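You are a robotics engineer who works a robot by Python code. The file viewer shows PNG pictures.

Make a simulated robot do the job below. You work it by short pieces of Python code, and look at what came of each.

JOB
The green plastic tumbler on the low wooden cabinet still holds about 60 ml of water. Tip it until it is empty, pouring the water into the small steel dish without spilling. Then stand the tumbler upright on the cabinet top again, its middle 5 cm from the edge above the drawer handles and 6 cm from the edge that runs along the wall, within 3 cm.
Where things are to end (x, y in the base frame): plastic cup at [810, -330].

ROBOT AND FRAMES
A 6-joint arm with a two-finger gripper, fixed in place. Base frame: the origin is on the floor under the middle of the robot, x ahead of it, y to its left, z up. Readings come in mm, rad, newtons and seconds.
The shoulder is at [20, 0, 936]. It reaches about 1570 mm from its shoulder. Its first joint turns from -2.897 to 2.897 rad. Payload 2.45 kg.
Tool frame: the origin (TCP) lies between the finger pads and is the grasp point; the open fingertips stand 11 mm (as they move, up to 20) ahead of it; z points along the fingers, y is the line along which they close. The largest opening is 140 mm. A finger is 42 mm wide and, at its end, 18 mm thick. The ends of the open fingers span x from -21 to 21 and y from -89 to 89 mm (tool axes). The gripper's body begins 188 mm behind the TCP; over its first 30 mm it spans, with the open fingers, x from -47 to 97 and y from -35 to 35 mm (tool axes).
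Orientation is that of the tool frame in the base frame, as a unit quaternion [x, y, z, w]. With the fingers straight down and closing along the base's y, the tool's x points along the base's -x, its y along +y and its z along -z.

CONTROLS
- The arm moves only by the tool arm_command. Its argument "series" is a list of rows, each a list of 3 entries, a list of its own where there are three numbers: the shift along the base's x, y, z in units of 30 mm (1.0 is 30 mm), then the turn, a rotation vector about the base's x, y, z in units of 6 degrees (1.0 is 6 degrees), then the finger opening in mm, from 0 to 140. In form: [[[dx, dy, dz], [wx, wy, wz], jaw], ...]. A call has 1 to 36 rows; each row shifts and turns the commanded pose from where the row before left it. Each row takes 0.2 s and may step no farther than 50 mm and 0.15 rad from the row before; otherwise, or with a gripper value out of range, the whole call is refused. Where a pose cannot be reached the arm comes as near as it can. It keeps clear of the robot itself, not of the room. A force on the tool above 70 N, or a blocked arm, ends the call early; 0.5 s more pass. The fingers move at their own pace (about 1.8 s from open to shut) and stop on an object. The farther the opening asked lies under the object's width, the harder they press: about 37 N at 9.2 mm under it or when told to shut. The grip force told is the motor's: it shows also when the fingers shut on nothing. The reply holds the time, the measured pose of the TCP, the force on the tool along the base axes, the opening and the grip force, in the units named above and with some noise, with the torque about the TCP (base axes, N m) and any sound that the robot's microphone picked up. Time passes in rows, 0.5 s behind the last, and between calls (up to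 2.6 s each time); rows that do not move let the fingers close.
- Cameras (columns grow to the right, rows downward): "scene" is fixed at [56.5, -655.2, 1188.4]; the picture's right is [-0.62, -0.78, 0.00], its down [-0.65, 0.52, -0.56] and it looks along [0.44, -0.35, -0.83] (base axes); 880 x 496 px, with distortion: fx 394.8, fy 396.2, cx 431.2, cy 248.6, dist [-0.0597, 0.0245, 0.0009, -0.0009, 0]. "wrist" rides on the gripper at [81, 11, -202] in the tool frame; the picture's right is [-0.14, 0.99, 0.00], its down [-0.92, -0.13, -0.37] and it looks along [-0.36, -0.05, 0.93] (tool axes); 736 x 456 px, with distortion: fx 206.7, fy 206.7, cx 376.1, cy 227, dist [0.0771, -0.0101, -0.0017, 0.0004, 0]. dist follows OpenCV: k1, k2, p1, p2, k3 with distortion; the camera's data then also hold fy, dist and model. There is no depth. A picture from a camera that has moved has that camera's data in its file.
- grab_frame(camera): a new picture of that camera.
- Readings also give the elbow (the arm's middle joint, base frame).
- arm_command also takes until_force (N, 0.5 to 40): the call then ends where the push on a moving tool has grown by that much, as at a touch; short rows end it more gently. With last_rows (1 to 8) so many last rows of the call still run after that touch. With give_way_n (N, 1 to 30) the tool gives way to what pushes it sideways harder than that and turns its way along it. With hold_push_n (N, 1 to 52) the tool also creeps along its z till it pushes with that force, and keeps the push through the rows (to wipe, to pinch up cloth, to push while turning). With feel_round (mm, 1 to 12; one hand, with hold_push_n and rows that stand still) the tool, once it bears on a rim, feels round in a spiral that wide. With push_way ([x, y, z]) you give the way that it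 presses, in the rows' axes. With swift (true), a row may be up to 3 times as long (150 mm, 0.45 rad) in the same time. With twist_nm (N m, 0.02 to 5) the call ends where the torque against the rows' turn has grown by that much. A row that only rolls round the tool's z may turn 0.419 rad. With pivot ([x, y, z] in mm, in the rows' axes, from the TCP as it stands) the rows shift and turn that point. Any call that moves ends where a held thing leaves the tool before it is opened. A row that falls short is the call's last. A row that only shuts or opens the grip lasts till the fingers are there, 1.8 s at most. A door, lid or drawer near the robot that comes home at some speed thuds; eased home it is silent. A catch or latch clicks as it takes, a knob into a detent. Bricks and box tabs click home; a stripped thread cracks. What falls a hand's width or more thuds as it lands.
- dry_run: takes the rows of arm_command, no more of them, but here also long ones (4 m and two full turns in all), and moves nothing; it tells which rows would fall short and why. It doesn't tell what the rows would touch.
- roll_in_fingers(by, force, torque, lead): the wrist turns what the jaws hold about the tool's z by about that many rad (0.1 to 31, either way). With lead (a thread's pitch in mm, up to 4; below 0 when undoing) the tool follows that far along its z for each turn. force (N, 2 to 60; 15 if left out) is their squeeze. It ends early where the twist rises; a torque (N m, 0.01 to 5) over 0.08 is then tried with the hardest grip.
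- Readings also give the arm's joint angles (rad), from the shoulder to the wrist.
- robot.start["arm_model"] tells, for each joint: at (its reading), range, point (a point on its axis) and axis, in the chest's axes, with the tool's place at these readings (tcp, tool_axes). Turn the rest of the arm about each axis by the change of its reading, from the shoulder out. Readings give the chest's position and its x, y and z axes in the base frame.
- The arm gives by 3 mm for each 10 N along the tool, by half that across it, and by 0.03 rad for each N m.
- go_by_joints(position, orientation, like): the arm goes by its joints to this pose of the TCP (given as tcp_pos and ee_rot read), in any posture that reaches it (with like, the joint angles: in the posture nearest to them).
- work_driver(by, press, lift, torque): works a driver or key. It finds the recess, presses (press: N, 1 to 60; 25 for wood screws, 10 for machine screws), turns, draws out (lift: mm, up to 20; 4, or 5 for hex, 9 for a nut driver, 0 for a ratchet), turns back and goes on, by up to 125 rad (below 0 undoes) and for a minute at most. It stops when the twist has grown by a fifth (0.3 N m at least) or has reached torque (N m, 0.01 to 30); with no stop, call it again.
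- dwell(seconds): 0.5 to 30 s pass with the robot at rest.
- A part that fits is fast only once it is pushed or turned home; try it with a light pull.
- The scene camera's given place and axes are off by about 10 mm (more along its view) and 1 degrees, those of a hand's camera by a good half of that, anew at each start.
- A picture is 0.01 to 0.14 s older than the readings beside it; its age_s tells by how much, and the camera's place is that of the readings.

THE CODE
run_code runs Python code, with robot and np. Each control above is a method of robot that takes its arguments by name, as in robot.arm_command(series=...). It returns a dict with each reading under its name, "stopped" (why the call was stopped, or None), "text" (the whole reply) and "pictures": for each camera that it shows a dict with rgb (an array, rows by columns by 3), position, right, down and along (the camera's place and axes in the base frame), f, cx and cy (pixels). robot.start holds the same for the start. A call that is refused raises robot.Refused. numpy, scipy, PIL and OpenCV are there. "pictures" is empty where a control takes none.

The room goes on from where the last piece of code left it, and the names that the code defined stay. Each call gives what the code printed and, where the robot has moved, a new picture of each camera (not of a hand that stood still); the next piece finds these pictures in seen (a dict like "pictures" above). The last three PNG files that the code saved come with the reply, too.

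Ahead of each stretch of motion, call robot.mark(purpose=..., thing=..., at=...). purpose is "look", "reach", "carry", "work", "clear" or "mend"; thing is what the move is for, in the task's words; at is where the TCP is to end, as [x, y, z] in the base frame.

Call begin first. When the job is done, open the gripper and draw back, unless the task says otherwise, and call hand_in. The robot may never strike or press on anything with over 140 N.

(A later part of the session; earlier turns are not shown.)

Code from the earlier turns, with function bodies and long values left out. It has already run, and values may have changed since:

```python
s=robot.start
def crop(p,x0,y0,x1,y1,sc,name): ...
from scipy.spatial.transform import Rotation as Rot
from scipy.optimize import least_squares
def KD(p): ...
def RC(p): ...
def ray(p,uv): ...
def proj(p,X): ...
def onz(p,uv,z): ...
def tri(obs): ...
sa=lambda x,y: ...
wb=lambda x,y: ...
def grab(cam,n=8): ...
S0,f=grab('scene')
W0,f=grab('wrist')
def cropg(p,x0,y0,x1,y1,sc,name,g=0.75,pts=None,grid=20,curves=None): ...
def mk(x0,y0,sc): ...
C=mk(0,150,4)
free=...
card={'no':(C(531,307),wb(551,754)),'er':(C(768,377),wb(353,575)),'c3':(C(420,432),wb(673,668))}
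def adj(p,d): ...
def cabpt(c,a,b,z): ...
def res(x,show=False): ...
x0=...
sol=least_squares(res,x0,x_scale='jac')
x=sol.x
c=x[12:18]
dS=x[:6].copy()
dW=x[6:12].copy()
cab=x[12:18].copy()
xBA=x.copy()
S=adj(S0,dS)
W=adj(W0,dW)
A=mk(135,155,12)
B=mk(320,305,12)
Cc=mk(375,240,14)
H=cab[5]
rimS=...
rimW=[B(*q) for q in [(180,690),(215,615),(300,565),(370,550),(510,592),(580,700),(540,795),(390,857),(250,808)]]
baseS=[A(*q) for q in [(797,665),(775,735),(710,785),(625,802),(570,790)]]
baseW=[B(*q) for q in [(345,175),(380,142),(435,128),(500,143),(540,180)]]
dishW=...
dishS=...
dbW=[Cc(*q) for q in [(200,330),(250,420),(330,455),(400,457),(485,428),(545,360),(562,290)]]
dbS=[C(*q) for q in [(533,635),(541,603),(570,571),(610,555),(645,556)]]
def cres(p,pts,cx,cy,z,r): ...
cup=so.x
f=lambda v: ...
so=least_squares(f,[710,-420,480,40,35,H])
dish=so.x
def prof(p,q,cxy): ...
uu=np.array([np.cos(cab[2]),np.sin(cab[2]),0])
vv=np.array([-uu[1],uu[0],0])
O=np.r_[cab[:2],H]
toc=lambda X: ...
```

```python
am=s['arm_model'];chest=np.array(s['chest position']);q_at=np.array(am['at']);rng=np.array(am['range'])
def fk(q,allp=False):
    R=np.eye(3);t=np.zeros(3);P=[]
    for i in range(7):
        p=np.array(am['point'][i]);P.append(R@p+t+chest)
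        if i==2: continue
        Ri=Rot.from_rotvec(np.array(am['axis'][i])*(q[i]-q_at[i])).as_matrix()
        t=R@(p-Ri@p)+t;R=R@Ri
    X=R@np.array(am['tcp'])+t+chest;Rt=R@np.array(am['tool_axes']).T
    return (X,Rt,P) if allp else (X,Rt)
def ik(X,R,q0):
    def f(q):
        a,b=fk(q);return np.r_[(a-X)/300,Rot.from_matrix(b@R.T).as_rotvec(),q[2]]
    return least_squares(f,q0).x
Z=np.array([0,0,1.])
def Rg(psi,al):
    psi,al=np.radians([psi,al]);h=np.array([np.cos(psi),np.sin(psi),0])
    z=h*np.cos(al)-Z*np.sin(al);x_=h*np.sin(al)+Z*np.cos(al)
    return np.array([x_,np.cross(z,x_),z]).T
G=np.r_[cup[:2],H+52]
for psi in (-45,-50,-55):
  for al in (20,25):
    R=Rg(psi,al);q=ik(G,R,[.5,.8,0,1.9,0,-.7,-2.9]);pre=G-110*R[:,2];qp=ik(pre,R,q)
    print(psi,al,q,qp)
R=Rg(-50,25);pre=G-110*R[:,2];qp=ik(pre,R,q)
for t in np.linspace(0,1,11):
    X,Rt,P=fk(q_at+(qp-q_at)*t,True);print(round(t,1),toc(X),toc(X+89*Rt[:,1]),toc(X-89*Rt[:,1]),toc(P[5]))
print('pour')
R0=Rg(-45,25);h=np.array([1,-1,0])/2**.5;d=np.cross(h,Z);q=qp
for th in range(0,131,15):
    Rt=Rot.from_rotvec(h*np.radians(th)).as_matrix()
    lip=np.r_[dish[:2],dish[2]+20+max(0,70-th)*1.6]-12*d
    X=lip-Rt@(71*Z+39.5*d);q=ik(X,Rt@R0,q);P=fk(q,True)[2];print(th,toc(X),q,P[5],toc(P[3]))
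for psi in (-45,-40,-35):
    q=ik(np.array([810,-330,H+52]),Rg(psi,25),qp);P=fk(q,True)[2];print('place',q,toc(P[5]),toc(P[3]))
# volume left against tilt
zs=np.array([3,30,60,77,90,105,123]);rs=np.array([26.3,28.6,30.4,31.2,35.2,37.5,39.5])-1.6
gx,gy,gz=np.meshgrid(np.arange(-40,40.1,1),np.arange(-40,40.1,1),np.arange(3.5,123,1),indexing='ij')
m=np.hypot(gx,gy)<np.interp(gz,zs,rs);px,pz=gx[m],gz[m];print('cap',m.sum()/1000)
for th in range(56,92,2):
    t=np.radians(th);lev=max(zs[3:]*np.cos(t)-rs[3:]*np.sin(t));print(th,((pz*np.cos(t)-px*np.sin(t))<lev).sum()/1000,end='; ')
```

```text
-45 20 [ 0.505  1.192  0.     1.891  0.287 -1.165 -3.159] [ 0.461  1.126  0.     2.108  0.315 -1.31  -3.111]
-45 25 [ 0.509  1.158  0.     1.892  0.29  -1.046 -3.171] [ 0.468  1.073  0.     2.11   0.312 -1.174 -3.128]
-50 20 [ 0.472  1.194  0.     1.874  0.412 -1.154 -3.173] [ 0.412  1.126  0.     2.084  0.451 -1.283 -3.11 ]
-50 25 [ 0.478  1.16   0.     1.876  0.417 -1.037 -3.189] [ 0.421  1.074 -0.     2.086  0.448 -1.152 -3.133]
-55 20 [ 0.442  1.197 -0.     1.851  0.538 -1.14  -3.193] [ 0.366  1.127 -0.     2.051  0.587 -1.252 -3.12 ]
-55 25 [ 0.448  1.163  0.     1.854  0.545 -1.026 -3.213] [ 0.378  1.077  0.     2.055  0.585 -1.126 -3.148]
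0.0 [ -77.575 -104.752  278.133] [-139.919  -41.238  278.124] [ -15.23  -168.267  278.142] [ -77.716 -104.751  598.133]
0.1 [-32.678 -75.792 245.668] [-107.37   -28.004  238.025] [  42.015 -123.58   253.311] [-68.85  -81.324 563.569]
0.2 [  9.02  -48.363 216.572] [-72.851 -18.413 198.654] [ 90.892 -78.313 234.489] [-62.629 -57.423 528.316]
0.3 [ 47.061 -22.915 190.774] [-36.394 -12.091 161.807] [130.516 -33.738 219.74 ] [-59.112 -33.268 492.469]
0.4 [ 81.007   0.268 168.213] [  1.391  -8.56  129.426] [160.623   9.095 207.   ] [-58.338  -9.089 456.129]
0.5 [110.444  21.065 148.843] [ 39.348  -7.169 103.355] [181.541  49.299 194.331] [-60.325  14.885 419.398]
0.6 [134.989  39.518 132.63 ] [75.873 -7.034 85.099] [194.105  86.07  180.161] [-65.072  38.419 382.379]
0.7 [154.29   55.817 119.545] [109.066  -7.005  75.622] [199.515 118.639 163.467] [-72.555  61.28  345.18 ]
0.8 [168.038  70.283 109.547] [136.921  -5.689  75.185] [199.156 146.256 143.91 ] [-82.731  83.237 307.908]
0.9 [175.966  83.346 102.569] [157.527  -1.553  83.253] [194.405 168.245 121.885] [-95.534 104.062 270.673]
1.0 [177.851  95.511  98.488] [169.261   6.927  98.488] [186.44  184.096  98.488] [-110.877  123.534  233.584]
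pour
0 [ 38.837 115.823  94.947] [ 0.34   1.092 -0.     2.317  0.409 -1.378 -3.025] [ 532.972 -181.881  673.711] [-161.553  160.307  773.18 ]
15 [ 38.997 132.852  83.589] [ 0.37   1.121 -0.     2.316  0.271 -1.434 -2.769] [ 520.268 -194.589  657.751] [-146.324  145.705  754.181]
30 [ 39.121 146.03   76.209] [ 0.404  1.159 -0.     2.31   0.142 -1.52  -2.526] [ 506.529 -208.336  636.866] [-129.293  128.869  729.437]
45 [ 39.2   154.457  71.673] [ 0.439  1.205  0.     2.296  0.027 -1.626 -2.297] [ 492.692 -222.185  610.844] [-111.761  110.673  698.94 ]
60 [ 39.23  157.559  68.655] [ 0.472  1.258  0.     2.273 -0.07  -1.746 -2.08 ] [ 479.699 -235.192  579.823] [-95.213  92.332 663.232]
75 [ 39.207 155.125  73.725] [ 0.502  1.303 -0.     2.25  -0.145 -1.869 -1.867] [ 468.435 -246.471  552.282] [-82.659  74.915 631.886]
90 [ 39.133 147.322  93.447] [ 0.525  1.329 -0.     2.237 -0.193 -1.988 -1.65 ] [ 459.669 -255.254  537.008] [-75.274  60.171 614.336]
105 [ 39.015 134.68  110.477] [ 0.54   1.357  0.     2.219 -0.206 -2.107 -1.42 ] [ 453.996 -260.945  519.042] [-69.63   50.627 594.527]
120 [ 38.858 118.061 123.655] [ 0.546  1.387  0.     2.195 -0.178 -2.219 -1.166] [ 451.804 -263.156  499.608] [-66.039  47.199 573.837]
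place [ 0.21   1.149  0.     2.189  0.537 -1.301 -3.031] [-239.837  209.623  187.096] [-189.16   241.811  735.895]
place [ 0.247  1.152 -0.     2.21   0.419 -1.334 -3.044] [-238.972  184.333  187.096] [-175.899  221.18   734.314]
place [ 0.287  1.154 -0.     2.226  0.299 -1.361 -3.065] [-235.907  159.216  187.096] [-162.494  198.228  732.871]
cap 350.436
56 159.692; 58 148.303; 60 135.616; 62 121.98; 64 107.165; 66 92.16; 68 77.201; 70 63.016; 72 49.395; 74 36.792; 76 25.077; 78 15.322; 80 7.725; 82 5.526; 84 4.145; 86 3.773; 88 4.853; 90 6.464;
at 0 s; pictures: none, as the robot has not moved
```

```python
def hv(a): a=np.radians(a);return np.array([np.cos(a),np.sin(a),0])
def segd(a,b,c,d_):
    t=np.linspace(0,1,60)[:,None];P=a+(b-a)*t;Q=c+(d_-c)*t
    return np.min(np.linalg.norm(P[:,None]-Q[None],axis=2))
print('desk phone',toc(tri([(S,((1090+.5)/3-.5,(221+.5)/3-.5)),(W,(55/3,1272/3))])[0]))
for psi in (-10,0,15,30):
    print('grasp',psi,ik(G,Rg(psi,22),[.8,1.1,0,1.9,2.2,1.1,0]),'place',ik(np.array([810,-330,H+52]),Rg(psi,22),[.6,1.1,0,2.1,2.2,1.1,0]))
for psi in (0,15,30,45):
  for be in (90,70,-70,-90):
    R0=Rg(psi,22);d=hv(psi+be);ax=np.cross(Z,d);q=np.array([.8,1.1,0,2.2,2.2,1.2,0]);Q=[];vis=[]
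    for th in (0,40,70,90,118):
        Rt=Rot.from_rotvec(ax*np.radians(th)).as_matrix()
        lip=np.r_[dish[:2],dish[2]+20+max(0,70-th)*1.6]-12*d
        X=lip-Rt@(71*Z+39.5*d);q=ik(X,Rt@R0,q);P=fk(q,True)[2];Q.append(q)
        vis.append(round(segd(dish[:3],S['position'],P[5],P[3])))
    Q=np.array(Q);print(psi,be,'q4',Q[:,3].max().round(2),'q5',Q[:,4].round(2),'q6',Q[:,5].round(2),'q7',Q[[0,-1],6].round(2),'vis',vis[2:],'wrist',P[5].round())
```

```text
desk phone [ 484.565 -338.14   263.407]
grasp -10 [ 0.738  1.184 -0.     1.842  2.549  1.09   0.07 ] place [ 0.509  1.179  0.     2.222  2.829  1.433 -0.085]
grasp 0 [ 0.789  1.195 -0.     1.775  2.293  1.069  0.139] place [ 0.589  1.174  0.     2.183  2.588  1.368 -0.121]
grasp 15 [ 0.843  1.222 -0.     1.639  1.915  1.075  0.285] place [ 0.679  1.167  0.     2.09   2.235  1.256 -0.098]
grasp 30 [0.87  1.267 0.    1.463 1.571 1.15  0.446] place [ 0.731  1.171 -0.     1.963  1.884  1.184  0.009]
0 90 q4 2.2 q5 [2.29 2.58 2.69 2.72 2.65] q6 [1.28 1.49 1.73 1.89 2.09] q7 [-0.12 -2.2 ] vis [77, 86, 88] wrist [ 405. -374.  510.]
0 70 q4 2.32 q5 [2.28 2.72 3.08 3.29 3.53] q6 [1.3  1.26 1.43 1.58 1.83] q7 [-0.14 -2.01] vis [154, 195, 239] wrist [ 473. -237.  599.]
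0 -70 q4 2.34 q5 [2.41 2.04 1.68 1.48 1.35] q6 [1.42 1.14 1.14 1.25 1.48] q7 [-0.23  2.23] vis [16, 26, 67] wrist [ 473. -610.  599.]
0 -90 q4 2.32 q5 [2.43 2.12 1.94 1.88 1.86] q6 [1.41 1.42 1.54 1.65 1.82] q7 [-0.21  1.8 ] vis [47, 33, 19] wrist [ 405. -473.  510.]
15 90 q4 2.09 q5 [1.96 2.25 2.36 2.37 2.3 ] q6 [1.19 1.35 1.59 1.74 1.93] q7 [-0.02 -2.23] vis [23, 30, 32] wrist [ 402. -452.  510.]
15 70 q4 2.3 q5 [1.94 2.38 2.74 2.92 3.1 ] q6 [1.2  1.13 1.34 1.53 1.86] q7 [-0.03 -2.17] vis [92, 134, 177] wrist [ 432. -302.  599.]
15 -70 q4 2.23 q5 [2.05 1.67 1.33 1.18 1.1 ] q6 [1.27 1.06 1.14 1.29 1.56] q7 [-0.19  2.34] vis [43, 79, 112] wrist [ 529. -663.  599.]
15 -90 q4 2.23 q5 [2.07 1.77 1.62 1.57 1.59] q6 [1.27 1.31 1.45 1.57 1.75] q7 [-0.18  1.93] vis [6, 17, 27] wrist [ 428. -548.  510.]
30 90 q4 1.96 q5 [1.63 1.93 2.06 2.07 2.01] q6 [1.18 1.27 1.47 1.62 1.81] q7 [ 0.13 -2.16] vis [27, 19, 16] wrist [ 420. -529.  510.]
30 70 q4 2.25 q5 [1.61 2.03 2.4  2.57 2.7 ] q6 [1.18 1.05 1.21 1.42 1.76] q7 [ 0.12 -2.29] vis [32, 73, 112] wrist [ 410. -376.  599.]
30 -70 q4 2.1 q5 [1.69 1.31 1.03 0.92 0.89] q6 [1.19 1.07 1.21 1.39 1.68] q7 [-0.06  2.41] vis [95, 127, 150] wrist [ 597. -700.  599.]
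30 -90 q4 2.1 q5 [1.72 1.44 1.32 1.3  1.34] q6 [1.19 1.28 1.44 1.58 1.76] q7 [-0.06  2.07] vis [50, 59, 65] wrist [ 470. -615.  510.]
45 90 q4 1.82 q5 [1.34 1.64 1.78 1.8  1.76] q6 [1.23 1.27 1.43 1.56 1.75] q7 [ 0.26 -2.03] vis [70, 62, 55] wrist [ 457. -598.  510.]
45 70 q4 2.16 q5 [1.32 1.69 2.07 2.25 2.35] q6 [1.24 1.03 1.13 1.3  1.62] q7 [ 0.26 -2.31] vis [27, 14, 52] wrist [ 408. -453.  599.]
45 -70 q4 1.94 q5 [1.36 1.   0.78 0.7  0.69] q6 [1.2  1.15 1.33 1.52 1.82] q7 [0.09 2.44] vis [142, 167, 179] wrist [ 672. -717.  599.]
45 -90 q4 1.95 q5 [1.39 1.14 1.06 1.05 1.13] q6 [1.2  1.33 1.51 1.65 1.83] q7 [0.08 2.19] vis [91, 97, 98] wrist [ 527. -668.  510.]
at 0 s; pictures: none, as the robot has not moved
```

```python
def pose(r): return np.array(r['tcp_pos'],float),Rot.from_quat(r['ee_rot']).as_matrix()
def rows_from(X0,R0,path):
    rows=[]
    for X,R,j in path:
        rows.append([list(map(float,(X-X0)/30)),list(map(float,np.degrees(Rot.from_matrix(R@R0.T).as_rotvec())/6)),float(j)]);X0,R0=X,R
    return rows
def ease(n,a=0.25):
    t=(np.arange(n)+.5)/n;v=np.minimum(1,np.minimum(t,1-t)/a);v=np.sin(v*np.pi/2);return np.cumsum(v)/v.sum()
def slerp(R0,R1,t): return Rot.from_rotvec(Rot.from_matrix(R1@R0.T).as_rotvec()*t).as_matrix()@R0
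def bez(P,t):
    P=[np.array(p,float) for p in P]
    while len(P)>1: P=[a+(b-a)*t for a,b in zip(P,P[1:])]
    return P[0]
def chk(path,q,every=3):
    for i,(X,R,j) in enumerate(path):
        q=ik(X,R,q)
        if i%every==0 or i==len(path)-1: print(i,toc(X).round(),q.round(2),'wrist',toc(fk(q,True)[2][5]).round())
def mx(rows): return max(np.linalg.norm(r[0])*30 for r in rows),max(np.radians(np.linalg.norm(r[1])*6) for r in rows)
last=s;X0,R0=pose(last)
RG=Rg(20,22);G=np.r_[cup[:2],H+49];pre=G-105*RG[:,2]
path=[(bez([X0,pre-70*RG[:,2],pre],t),slerp(R0,RG,t),140-25*t) for t in ease(25,.2)]
rows=rows_from(X0,R0,path);print(mx(rows));chk(path,q_at,2)
print(robot.dry_run(series=rows)['text'])
```

```text
(np.float64(27.24192651618816), np.float64(0.13334922315513323))
0 [ -74. -105.  275.] [ 0.77  0.53  0.    2.17  0.02  0.45 -0.77] wrist [ -71. -107.  595.]
2 [ -44. -100.  257.] [ 0.79  0.6   0.    2.07  0.12  0.55 -0.75] wrist [ -20. -120.  576.]
4 [  2. -92. 231.] [ 0.82  0.7  -0.    1.93  0.25  0.71 -0.67] wrist [  54. -146.  542.]
6 [ 45. -83. 206.] [ 0.85  0.8  -0.    1.79  0.38  0.86 -0.57] wrist [ 119. -178.  503.]
8 [ 85. -74. 183.] [ 0.89  0.9  -0.    1.67  0.5   0.98 -0.44] wrist [ 168. -211.  460.]
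10 [120. -64. 162.] [ 0.91  0.98 -0.    1.57  0.63  1.08 -0.31] wrist [ 201. -244.  415.]
12 [150. -55. 144.] [ 0.94  1.05  0.    1.51  0.77  1.15 -0.17] wrist [ 217. -271.  370.]
14 [176. -45. 128.] [ 0.96  1.1  -0.    1.48  0.92  1.18 -0.04] wrist [ 217. -292.  327.]
16 [197. -35. 115.] [ 0.98  1.14 -0.    1.49  1.09  1.18  0.07] wrist [ 205. -304.  288.]
18 [214. -24. 104.] [ 0.98  1.16 -0.    1.53  1.27  1.17  0.17] wrist [ 181. -305.  254.]
20 [227. -14.  95.] [ 0.98  1.17 -0.    1.59  1.47  1.15  0.24] wrist [ 149. -294.  228.]
22 [233.  -5.  90.] [0.97 1.17 0.   1.66 1.64 1.13 0.29] wrist [ 119. -278.  213.]
24 [235.  -2.  88.] [0.96 1.17 0.   1.68 1.71 1.13 0.31] wrist [ 107. -270.  208.]
every row is in reach
at 0 s; pictures: scene, wrist
```

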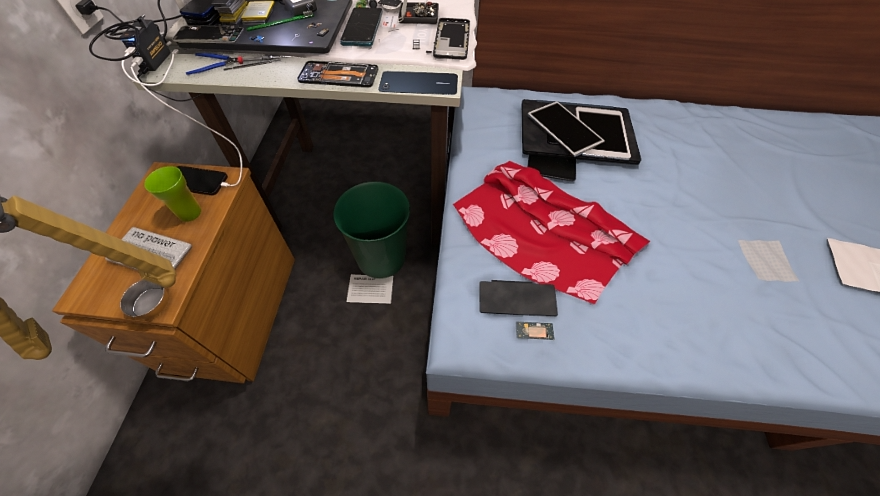

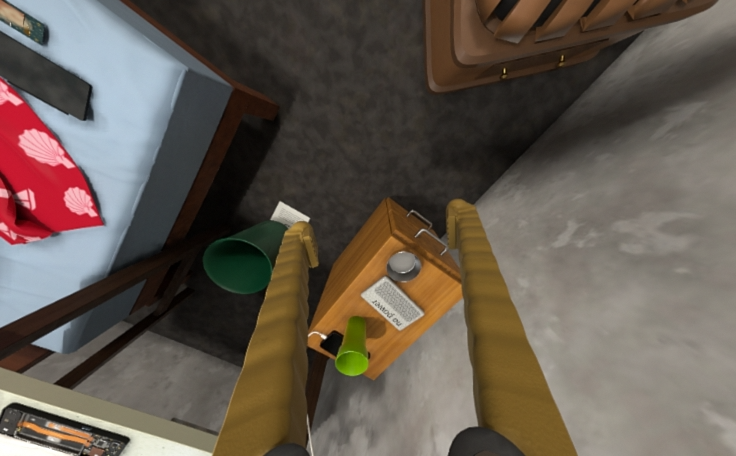

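```python
def swtw(R0,R1,t):
    z0,z1=R0[:,2],R1[:,2];a=np.cross(z0,z1);n=np.linalg.norm(a)
    sw=a/n*np.arctan2(n,z0@z1) if n>1e-9 else np.zeros(3)
    tw=Rot.from_matrix((Rot.from_rotvec(sw).as_matrix()@R0).T@R1).as_rotvec()
    return Rot.from_rotvec(sw*t).as_matrix()@R0@Rot.from_rotvec(tw*t).as_matrix()
path=[(bez([X0,pre-70*RG[:,2],pre],t),swtw(R0,RG,t),140-25*t) for t in ease(26,.2)]
rows=rows_from(X0,R0,path);print(mx(rows));chk(path,q_at,3)
print('min finger-cup',min(np.hypot(*((X+sg*(j/2+10)*R[:,1]+15*R[:,2])[:2]-cup[:2])) for X,R,j in path for sg in (1,-1)))
dr=robot.dry_run(series=rows)['text'];print(dr)
if 'every row' in dr:
    robot.mark(purpose='reach',thing='green plastic tumbler',at=[float(v) for v in G])
    last=robot.arm_command(series=rows);print(last['text']);cmdX,cmdR=path[-1][:2];print(cmdX,Rot.from_matrix(cmdR).as_quat())
    S1,_=grab('scene',6);W1,_=grab('wrist',6)
    cropg(W1,0,0,736,456,2,'a.png',.9,grid=40)
```

```text
(np.float64(26.13265987982738), np.float64(0.13638954645136045))
0 [ -74. -105.  275.] [ 0.77  0.53  0.    2.18  0.02  0.43 -0.77] wrist [ -75. -107.  595.]
3 [-25. -96. 247.] [ 0.8   0.6   0.    2.12  0.28  0.39 -0.79] wrist [ -41. -129.  565.]
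6 [ 40. -84. 209.] [ 0.84  0.69  0.    2.04  0.7   0.4  -0.85] wrist [   2. -162.  518.]
9 [ 96. -71. 177.] [ 0.88  0.78 -0.    1.96  1.06  0.47 -0.83] wrist [  38. -192.  467.]
12 [143. -57. 149.] [ 0.91  0.87  0.    1.89  1.3   0.59 -0.7 ] wrist [  66. -218.  414.]
15 [180. -43. 126.] [ 0.93  0.96 -0.    1.82  1.46  0.72 -0.48] wrist [  86. -240.  359.]
18 [209. -28. 108.] [ 0.95  1.04  0.    1.76  1.57  0.87 -0.21] wrist [  99. -257.  303.]
21 [227. -13.  95.] [ 0.96  1.12 -0.    1.71  1.66  1.02  0.09] wrist [ 106. -267.  248.]
24 [235.  -3.  89.] [0.96 1.17 0.   1.68 1.7  1.12 0.29] wrist [ 107. -270.  211.]
25 [235.  -2.  88.] [0.96 1.17 0.   1.68 1.71 1.13 0.31] wrist [ 107. -270.  208.]
min finger-cup 101.66567341140889
every row is in reach
time_s: 5.8
tcp_pos: [796.0, -608.3, 530.5]
ee_rot: [0.816, 0.145, 0.551, -0.096]
ft_force: [0.5, -0.6, 0.0]
moment: [0.02, -0.01, 0.01]
grip_width: 114.6
grasp_force: 0.1
joint angles: [0.958, 1.171, 0.0, 1.682, 1.71, 1.127, 0.305]
elbow: [401.4, -544.1, 1165.0]
joints allow a turn about the tool's z of: [2.618, -3.316]
chest position: [-0.2, -0.4, 936.6]
chest axes: [[1.0, 0.0, -0.0001], [0.0, 1.0, 0.0001], [0.0001, -0.0001, 1.0]]
[ 795.672 -608.543  532.001] [ 0.816  0.144  0.551 -0.097]
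at 6 s; pictures: scene, wrist, a.png
```

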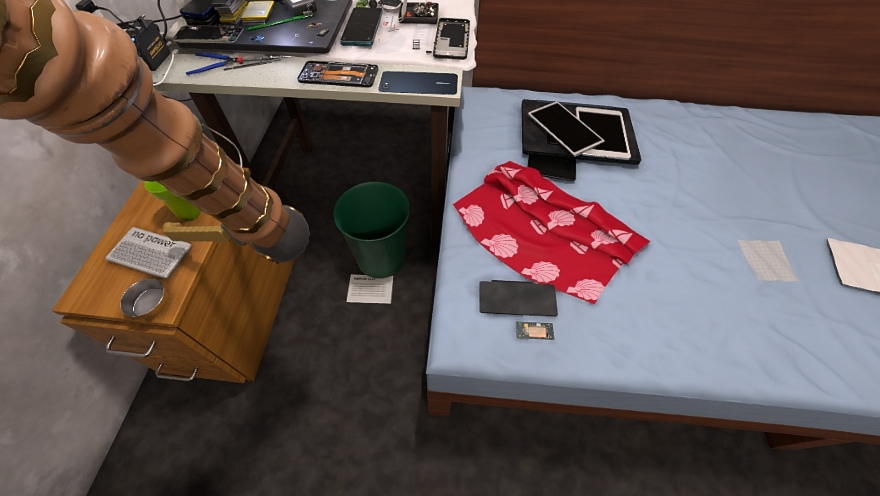

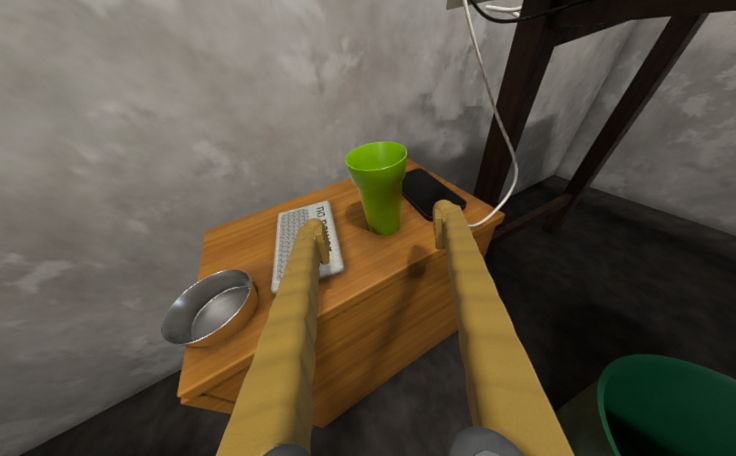

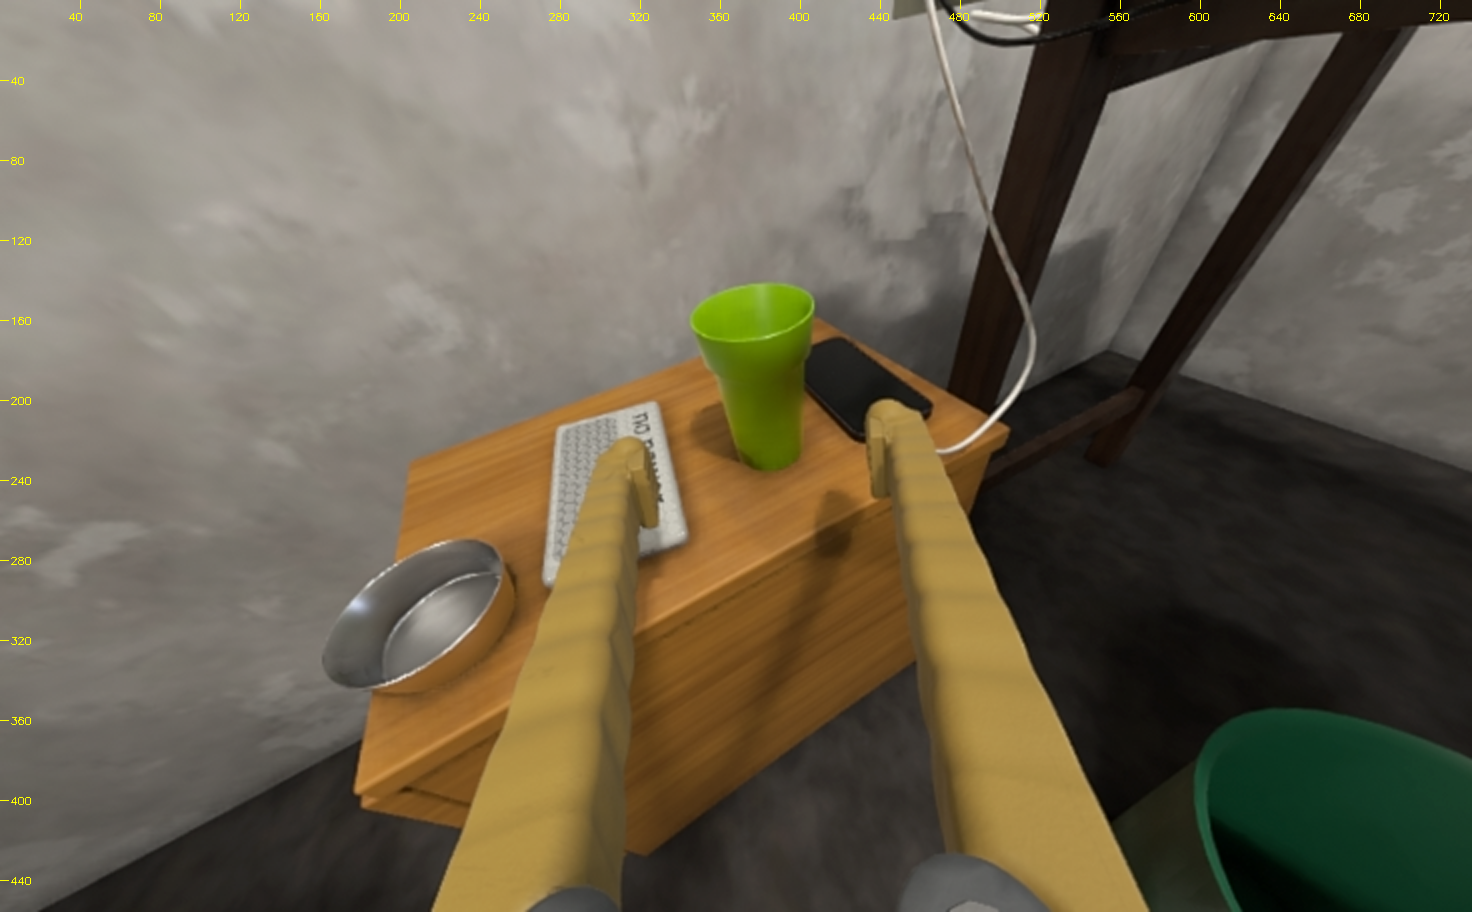

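```python
R1read=last
cropg(W1,300,130,520,275,6,'a.png',.9)
cropg(W1,150,215,300,415,6,'b.png',.9)
cropg(S1,95,215,205,335,9,'c.png',.9)
```

```text
at 6 s; pictures: a.png, b.png, c.png
```

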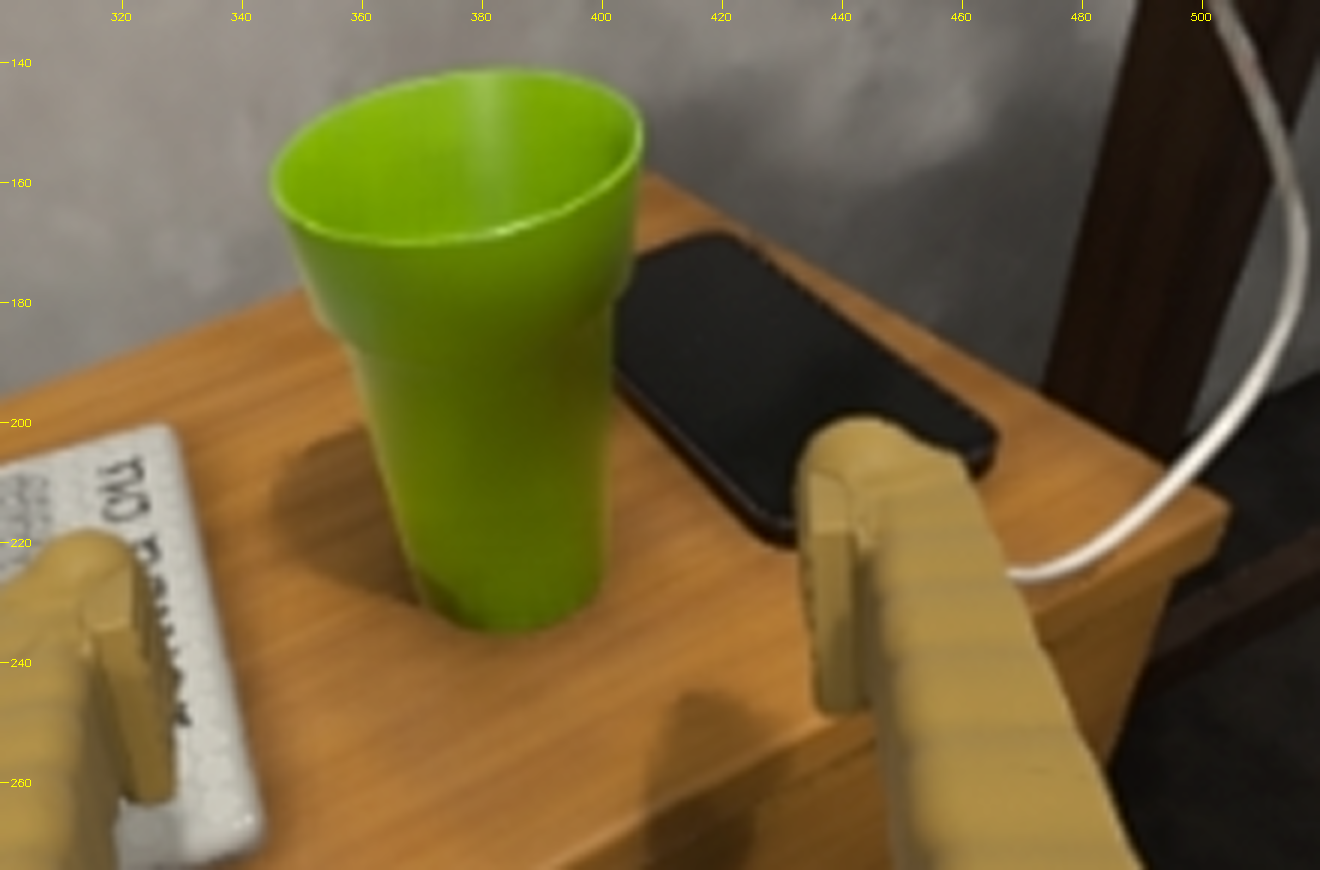

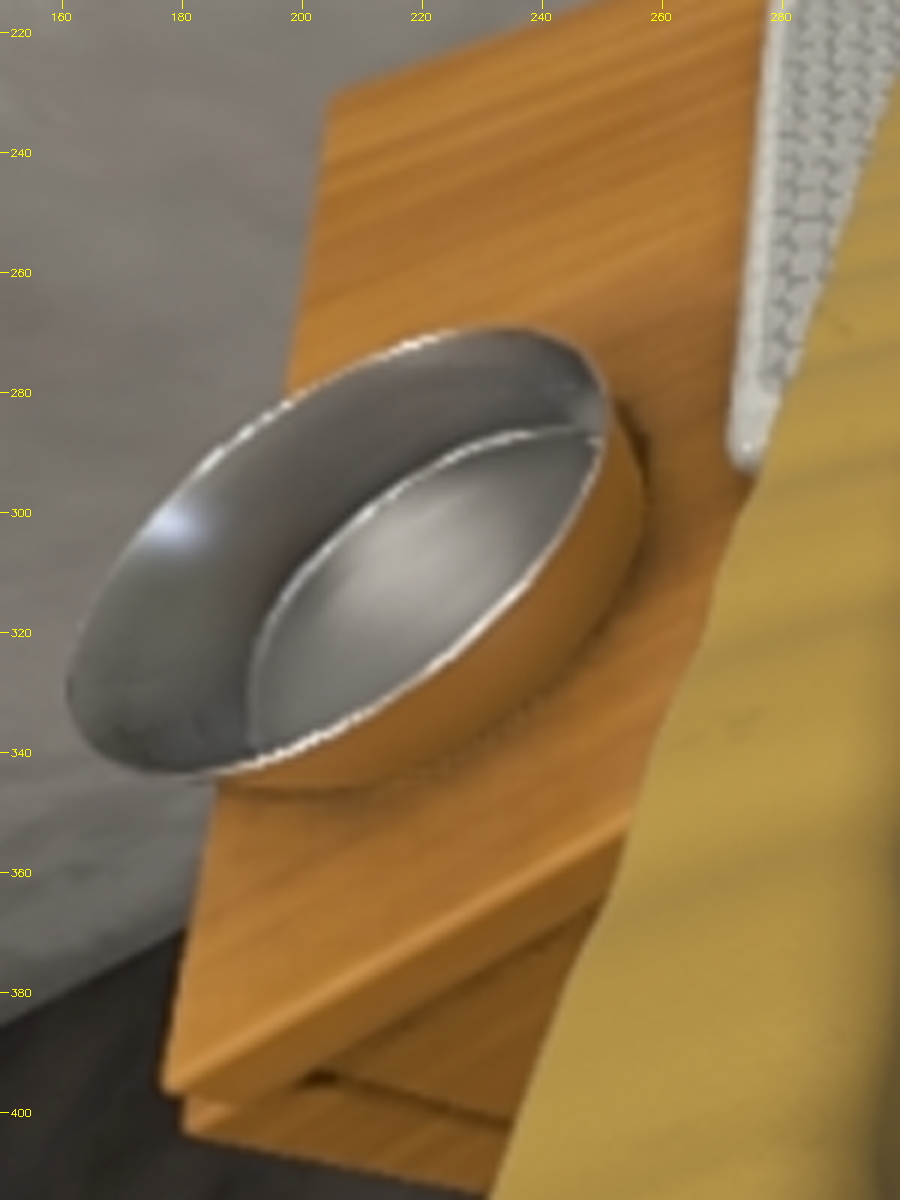

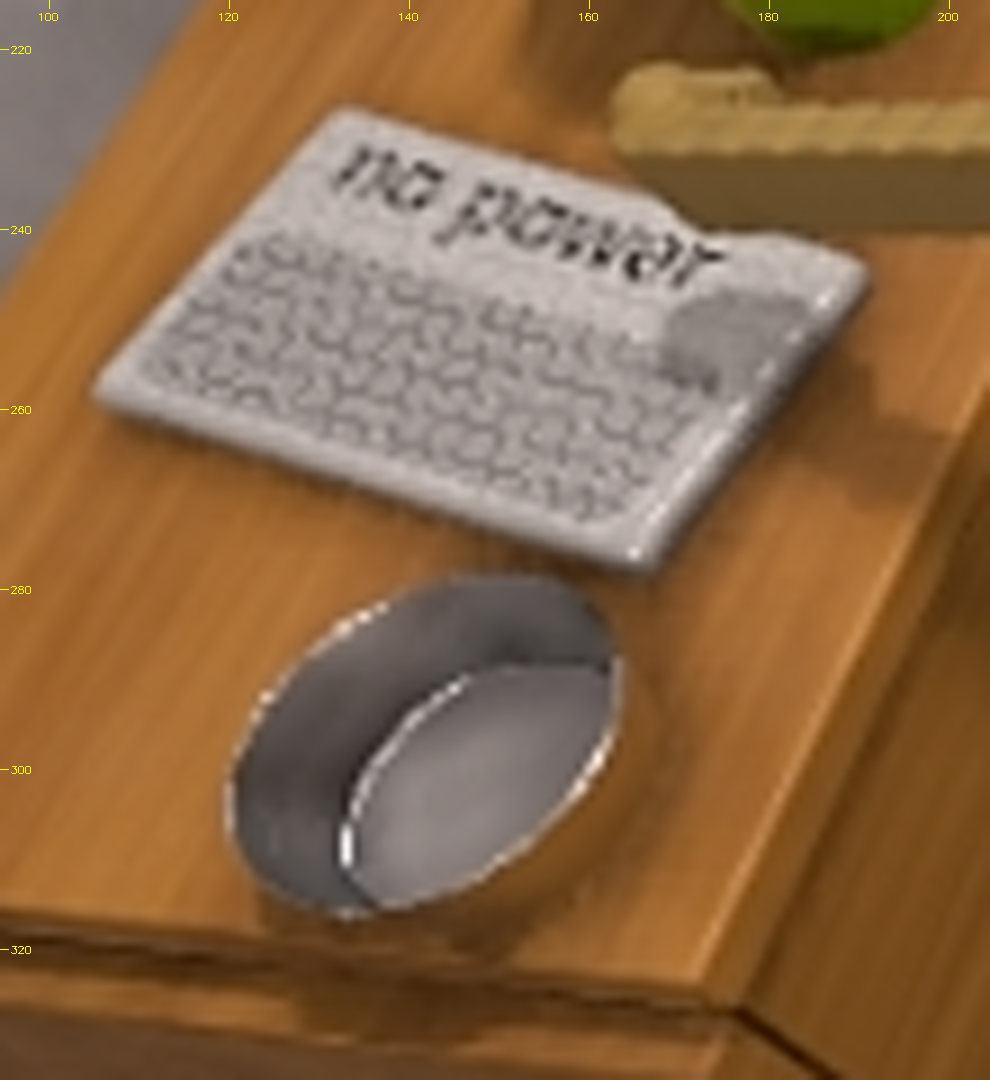

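```python
A1=mk(300,130,6);B1=mk(150,215,6);C1=mk(95,215,9);F1=mk(0,0,2)
rimW1=[A1(*q) for q in [(271,185),(295,135),(360,95),(440,73),(520,67),(590,79),(630,103),(644,135),(618,178),(560,213),(495,235),(410,245),(335,239),(290,218)]]
baseW1=[A1(*q) for q in [(430,608),(460,627),(505,634),(555,624),(590,602)]]
dishW1=[B1(*q) for q in [(67,690),(85,615),(135,535),(210,462),(290,401),(415,344),(500,328),(565,343),(601,385),(606,435),(580,505),(520,592),(435,666),(310,742),(230,770),(150,772),(88,745)]]
dishS1=[C1(*q) for q in [(229,805),(240,750),(266,700),(345,630),(385,606),(450,577),(520,572),(585,600),(618,680),(598,760),(555,820),(500,867),(420,903),(345,914),(275,893),(240,850)]]
dbW1=[B1(*q) for q in [(250,700),(262,635),(295,578),(365,510),(450,457),(515,436),(575,431)]]
dbS1=[C1(*q) for q in [(346,845),(355,795),(385,750),(420,712),(460,685),(520,666),(580,665)]]
n0=len(xBA);keys=list(free)+list(card)
def res2(x,show=False):
    r=list(res(x[:n0]));S=adj(S0,x[:6]);W=adj(W0,x[6:12]);Wa=adj(adj(W1,x[6:12]),x[n0+11:n0+17]);c=x[12:18];L,Wd,H=c[3:]
    r+=list(x[n0+11:n0+14]/0.7)+list(x[n0+14:n0+17]/0.002)
    def ob(p,X,uv,sg=.6):
        e=proj(p,X)[0]-uv
        if show: print(X,e)
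        r.extend(e/sg)
    ob(Wa,cabpt(c,0,0,H),B1(163,1090),1);ob(Wa,cabpt(c,0,Wd,H),B1(329,97));ob(Wa,cabpt(c,L,0,H),A1(1231,505))
    P=lambda k:x[18+3*keys.index(k):][:3]
    ob(Wa,P('no'),A1(172,420));ob(Wa,P('er'),A1(266,832),1);ob(Wa,P('c3'),F1(557,426))
    cu=x[n0:n0+5];di=x[n0+5:n0+11]
    parts=[np.array(cres(S,rimS,*cu[:4]))/1.5,np.array(cres(W,rimW,*cu[:4]))/1.5,np.array(cres(Wa,rimW1,*cu[:4]))/1.,
     np.array(cres(S,baseS,cu[0],cu[1],H+2,cu[4]))/2,np.array(cres(W,baseW,cu[0],cu[1],H+2,cu[4]))/2,np.array(cres(Wa,baseW1,cu[0],cu[1],H+2,cu[4]))/1.5,
     np.array(cres(S,dishS1,*di[:4]))/1.5,np.array(cres(W,dishW,*di[:4]))/2,np.array(cres(Wa,dishW1,*di[:4]))/.7,
     np.array(cres(S,dbS1,di[0],di[1],di[5],di[4]))/2,np.array(cres(Wa,dbW1,di[0],di[1],di[5],di[4]))/1.5]
    if show:
        for p in parts: print(p.round(1))
    return np.r_[r,np.concatenate(parts)]
sol=least_squares(res2,np.r_[xBA,cup[:5],dish,np.zeros(6)],x_scale='jac');x2=sol.x;res2(x2,True)
sd=np.sqrt(np.diag(np.linalg.inv(sol.jac.T@sol.jac)))
print(sol.cost,x2[:18],sd[:18]);print(x2[n0:],sd[n0:])
dS=x2[:6];dW=x2[6:12];cab=x2[12:18];H=cab[5];cup=x2[n0:n0+5];dish=x2[n0+5:n0+11]
print('target',cabpt(cab,50,cab[4]-60,H))
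Wa=adj(adj(W1,dW),x2[n0+11:])
for q in [(292,250),(318,315),(345,355),(362,410),(388,500),(414,585),(638,200),(630,275),(614,310),(611,380),(607,480),(603,570)]: print(np.array(prof(Wa,A1(*q),cup[:2])))
X1,R1=pose(last);print('cup in tool',R1.T@(np.r_[cup[:2],H+49]-X1))
pts=[X1+R1@np.array([a,b,c_]) for a in (-21,0,21) for b in (-57.3,57.3) for c_ in (-15,0,15)]
cropg(W1,290,130,480,290,6,'a.png',.9,pts=proj(Wa,pts))
```

```text
[ 630.044 -447.017  446.138] [ 0.376 -0.094]
[ 819.686 -254.651  446.138] [-0.081  0.194]
[ 944.118 -756.642  446.138] [-0.165 -0.033]
[ 927.975 -457.137  457.847] [-0.098  0.329]
[ 787.826 -551.45   457.566] [-0.398  0.03 ]
[ 875.08  -381.849  458.423] [0.328 0.729]
[ 0.2 -0.1  0.1  0.4  0.3 -0.3 -0.  -0.3  0.3  0.2 -0.1  0.1 -0.1]
[ 0.1  0.1  0.   0.7 -0.2 -0.4 -0.2  1.4 -0.4]
[-0.7 -0.8  0.1  0.3  0.4 -0.2 -0.7 -0.4 -0.3 -0.3  0.2  0.2  0.7  0.1]
[-0.1  0.6  0.6 -0.1 -0.2]
[-0.1 -0.1 -0.1 -0.1  0.1]
[-0.1 -0.2 -0.2 -0.   0.3]
[ 0.1  0.3  0.5 -0.5 -0.5  0.5  0.4 -0.2 -0.9 -0.5 -0.2  0.2  0.1  0.2
  0.1 -0.2]
[ 0.2 -0.3  0.   0.2  0.6 -0.2 -0.4 -0.  -0.3  0.   0.3  0.5  0.1]
[ 0.1  0.4  0.8 -0.4  0.2 -0.7 -0.1 -0.3 -0.1  0.5  0.1  0.8 -0.3 -0.1
  0.1 -0.7 -0.2]
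[ 0.1  0.2 -0.2  0.1  0.2 -0.1 -0.1]
[-0.3  0.1  0.4 -0.1 -0.2 -0.4  0.4]
24.219203718253393 [   5.514   -3.799    6.581    0.002   -0.003   -0.004   -2.166    0.007
    2.342   -0.008    0.004    0.     630.044 -447.017   -0.778  441.033
  270.127  446.138] [3.535 2.515 4.535 0.003 0.003 0.004 1.37  1.273 3.226 0.002 0.003 0.004
 1.954 1.134 0.005 2.169 1.62  2.784]
[ 889.924 -579.554  567.915   39.52    26.025  704.036 -426.978  477.177
   42.672   33.717  450.424   -0.042    0.039    0.165    0.001   -0.
    0.   ] [2.345 1.038 2.768 0.292 1.043 1.941 0.876 2.767 0.243 1.503 3.272 0.696
 0.694 0.673 0.002 0.002 0.002]
target [ 813.17  -332.481  446.138]
[107.464  37.813]
[90.798 35.628]
[78.933 31.699]
[62.991 30.632]
[34.149 29.145]
[ 2.919 27.148]
[106.876  37.581]
[89.183 35.399]
[80.33  31.532]
[61.199 30.071]
[30.38  27.759]
[-1.506 25.224]
cup in tool [  3.895   5.055 104.201]
at 6 s; pictures: a.png
```

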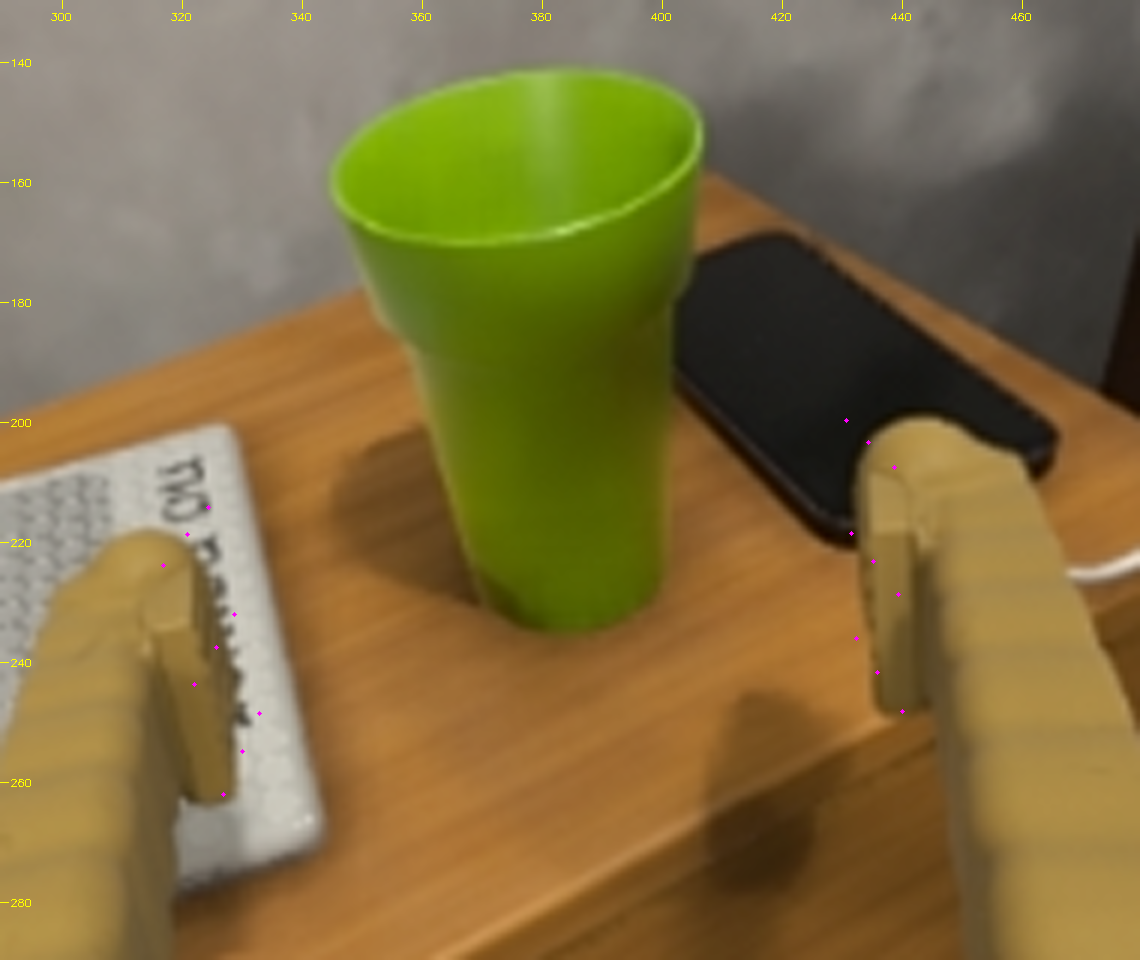

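```python
uu=np.array([np.cos(cab[2]),np.sin(cab[2]),0]);vv=np.array([-uu[1],uu[0],0]);O=np.r_[cab[:2],H]
G=np.r_[cup[:2],H+53]+2*hv(20)
path=[(bez([cmdX,G-50*RG[:,2],G],t),RG,115-27*t) for t in ease(8,.4)]
path+=[(G,RG,j) for j in (74,64,55.5,55.5,55.5)]
rows=rows_from(cmdX,cmdR,path);print(mx(rows))
robot.mark(purpose='reach',thing='green plastic tumbler',at=[float(v) for v in G])
last=robot.arm_command(series=rows);print(last['text']);cmdX,cmdR=path[-1][:2];print(cmdX)
R2read=last
W2,_=grab('wrist',6);Wb=adj(W2,dW)
def circ(c,r,n=Z,N=60):
    n=np.array(n,float);a=np.cross(n,[.3,.5,.1]);a/=np.linalg.norm(a);b=np.cross(n,a);t=np.linspace(0,2*np.pi,N)[:,None]
    return np.array(c)+r*(a*np.cos(t)+b*np.sin(t))
cropg(W2,290,110,480,300,6,'a.png',.9,pts=np.r_[proj(Wb,circ(cup[:3],cup[3],N=30)),proj(Wb,circ(np.r_[cup[:2],H+2],cup[4],N=20))])
```

```text
(np.float64(18.719833030917243), np.float64(2.9184628109764476e-16))
time_s: 9.6
tcp_pos: [892.3, -578.4, 499.0]
ee_rot: [0.817, 0.142, 0.55, -0.098]
ft_force: [0.1, 1.1, 1.2]
mean force: [0.14, 0.08, 1.15]
moment: [0.01, -0.05, 0.0]
grip_width: 62.1
grasp_force: 20.0
joint angles: [0.853, 1.232, 0.0, 1.576, 1.791, 1.087, 0.356]
elbow: [465.9, -511.1, 1121.6]
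joints allow a turn about the tool's z of: [2.618, -3.316]
chest position: [-0.2, -0.4, 936.6]
chest axes: [[1.0, 0.0, -0.0001], [0.0, 1.0, 0.0001], [0.0001, -0.0001, 1.0]]
[ 891.804 -578.87   499.138]
at 10 s; pictures: scene, wrist, a.png
```

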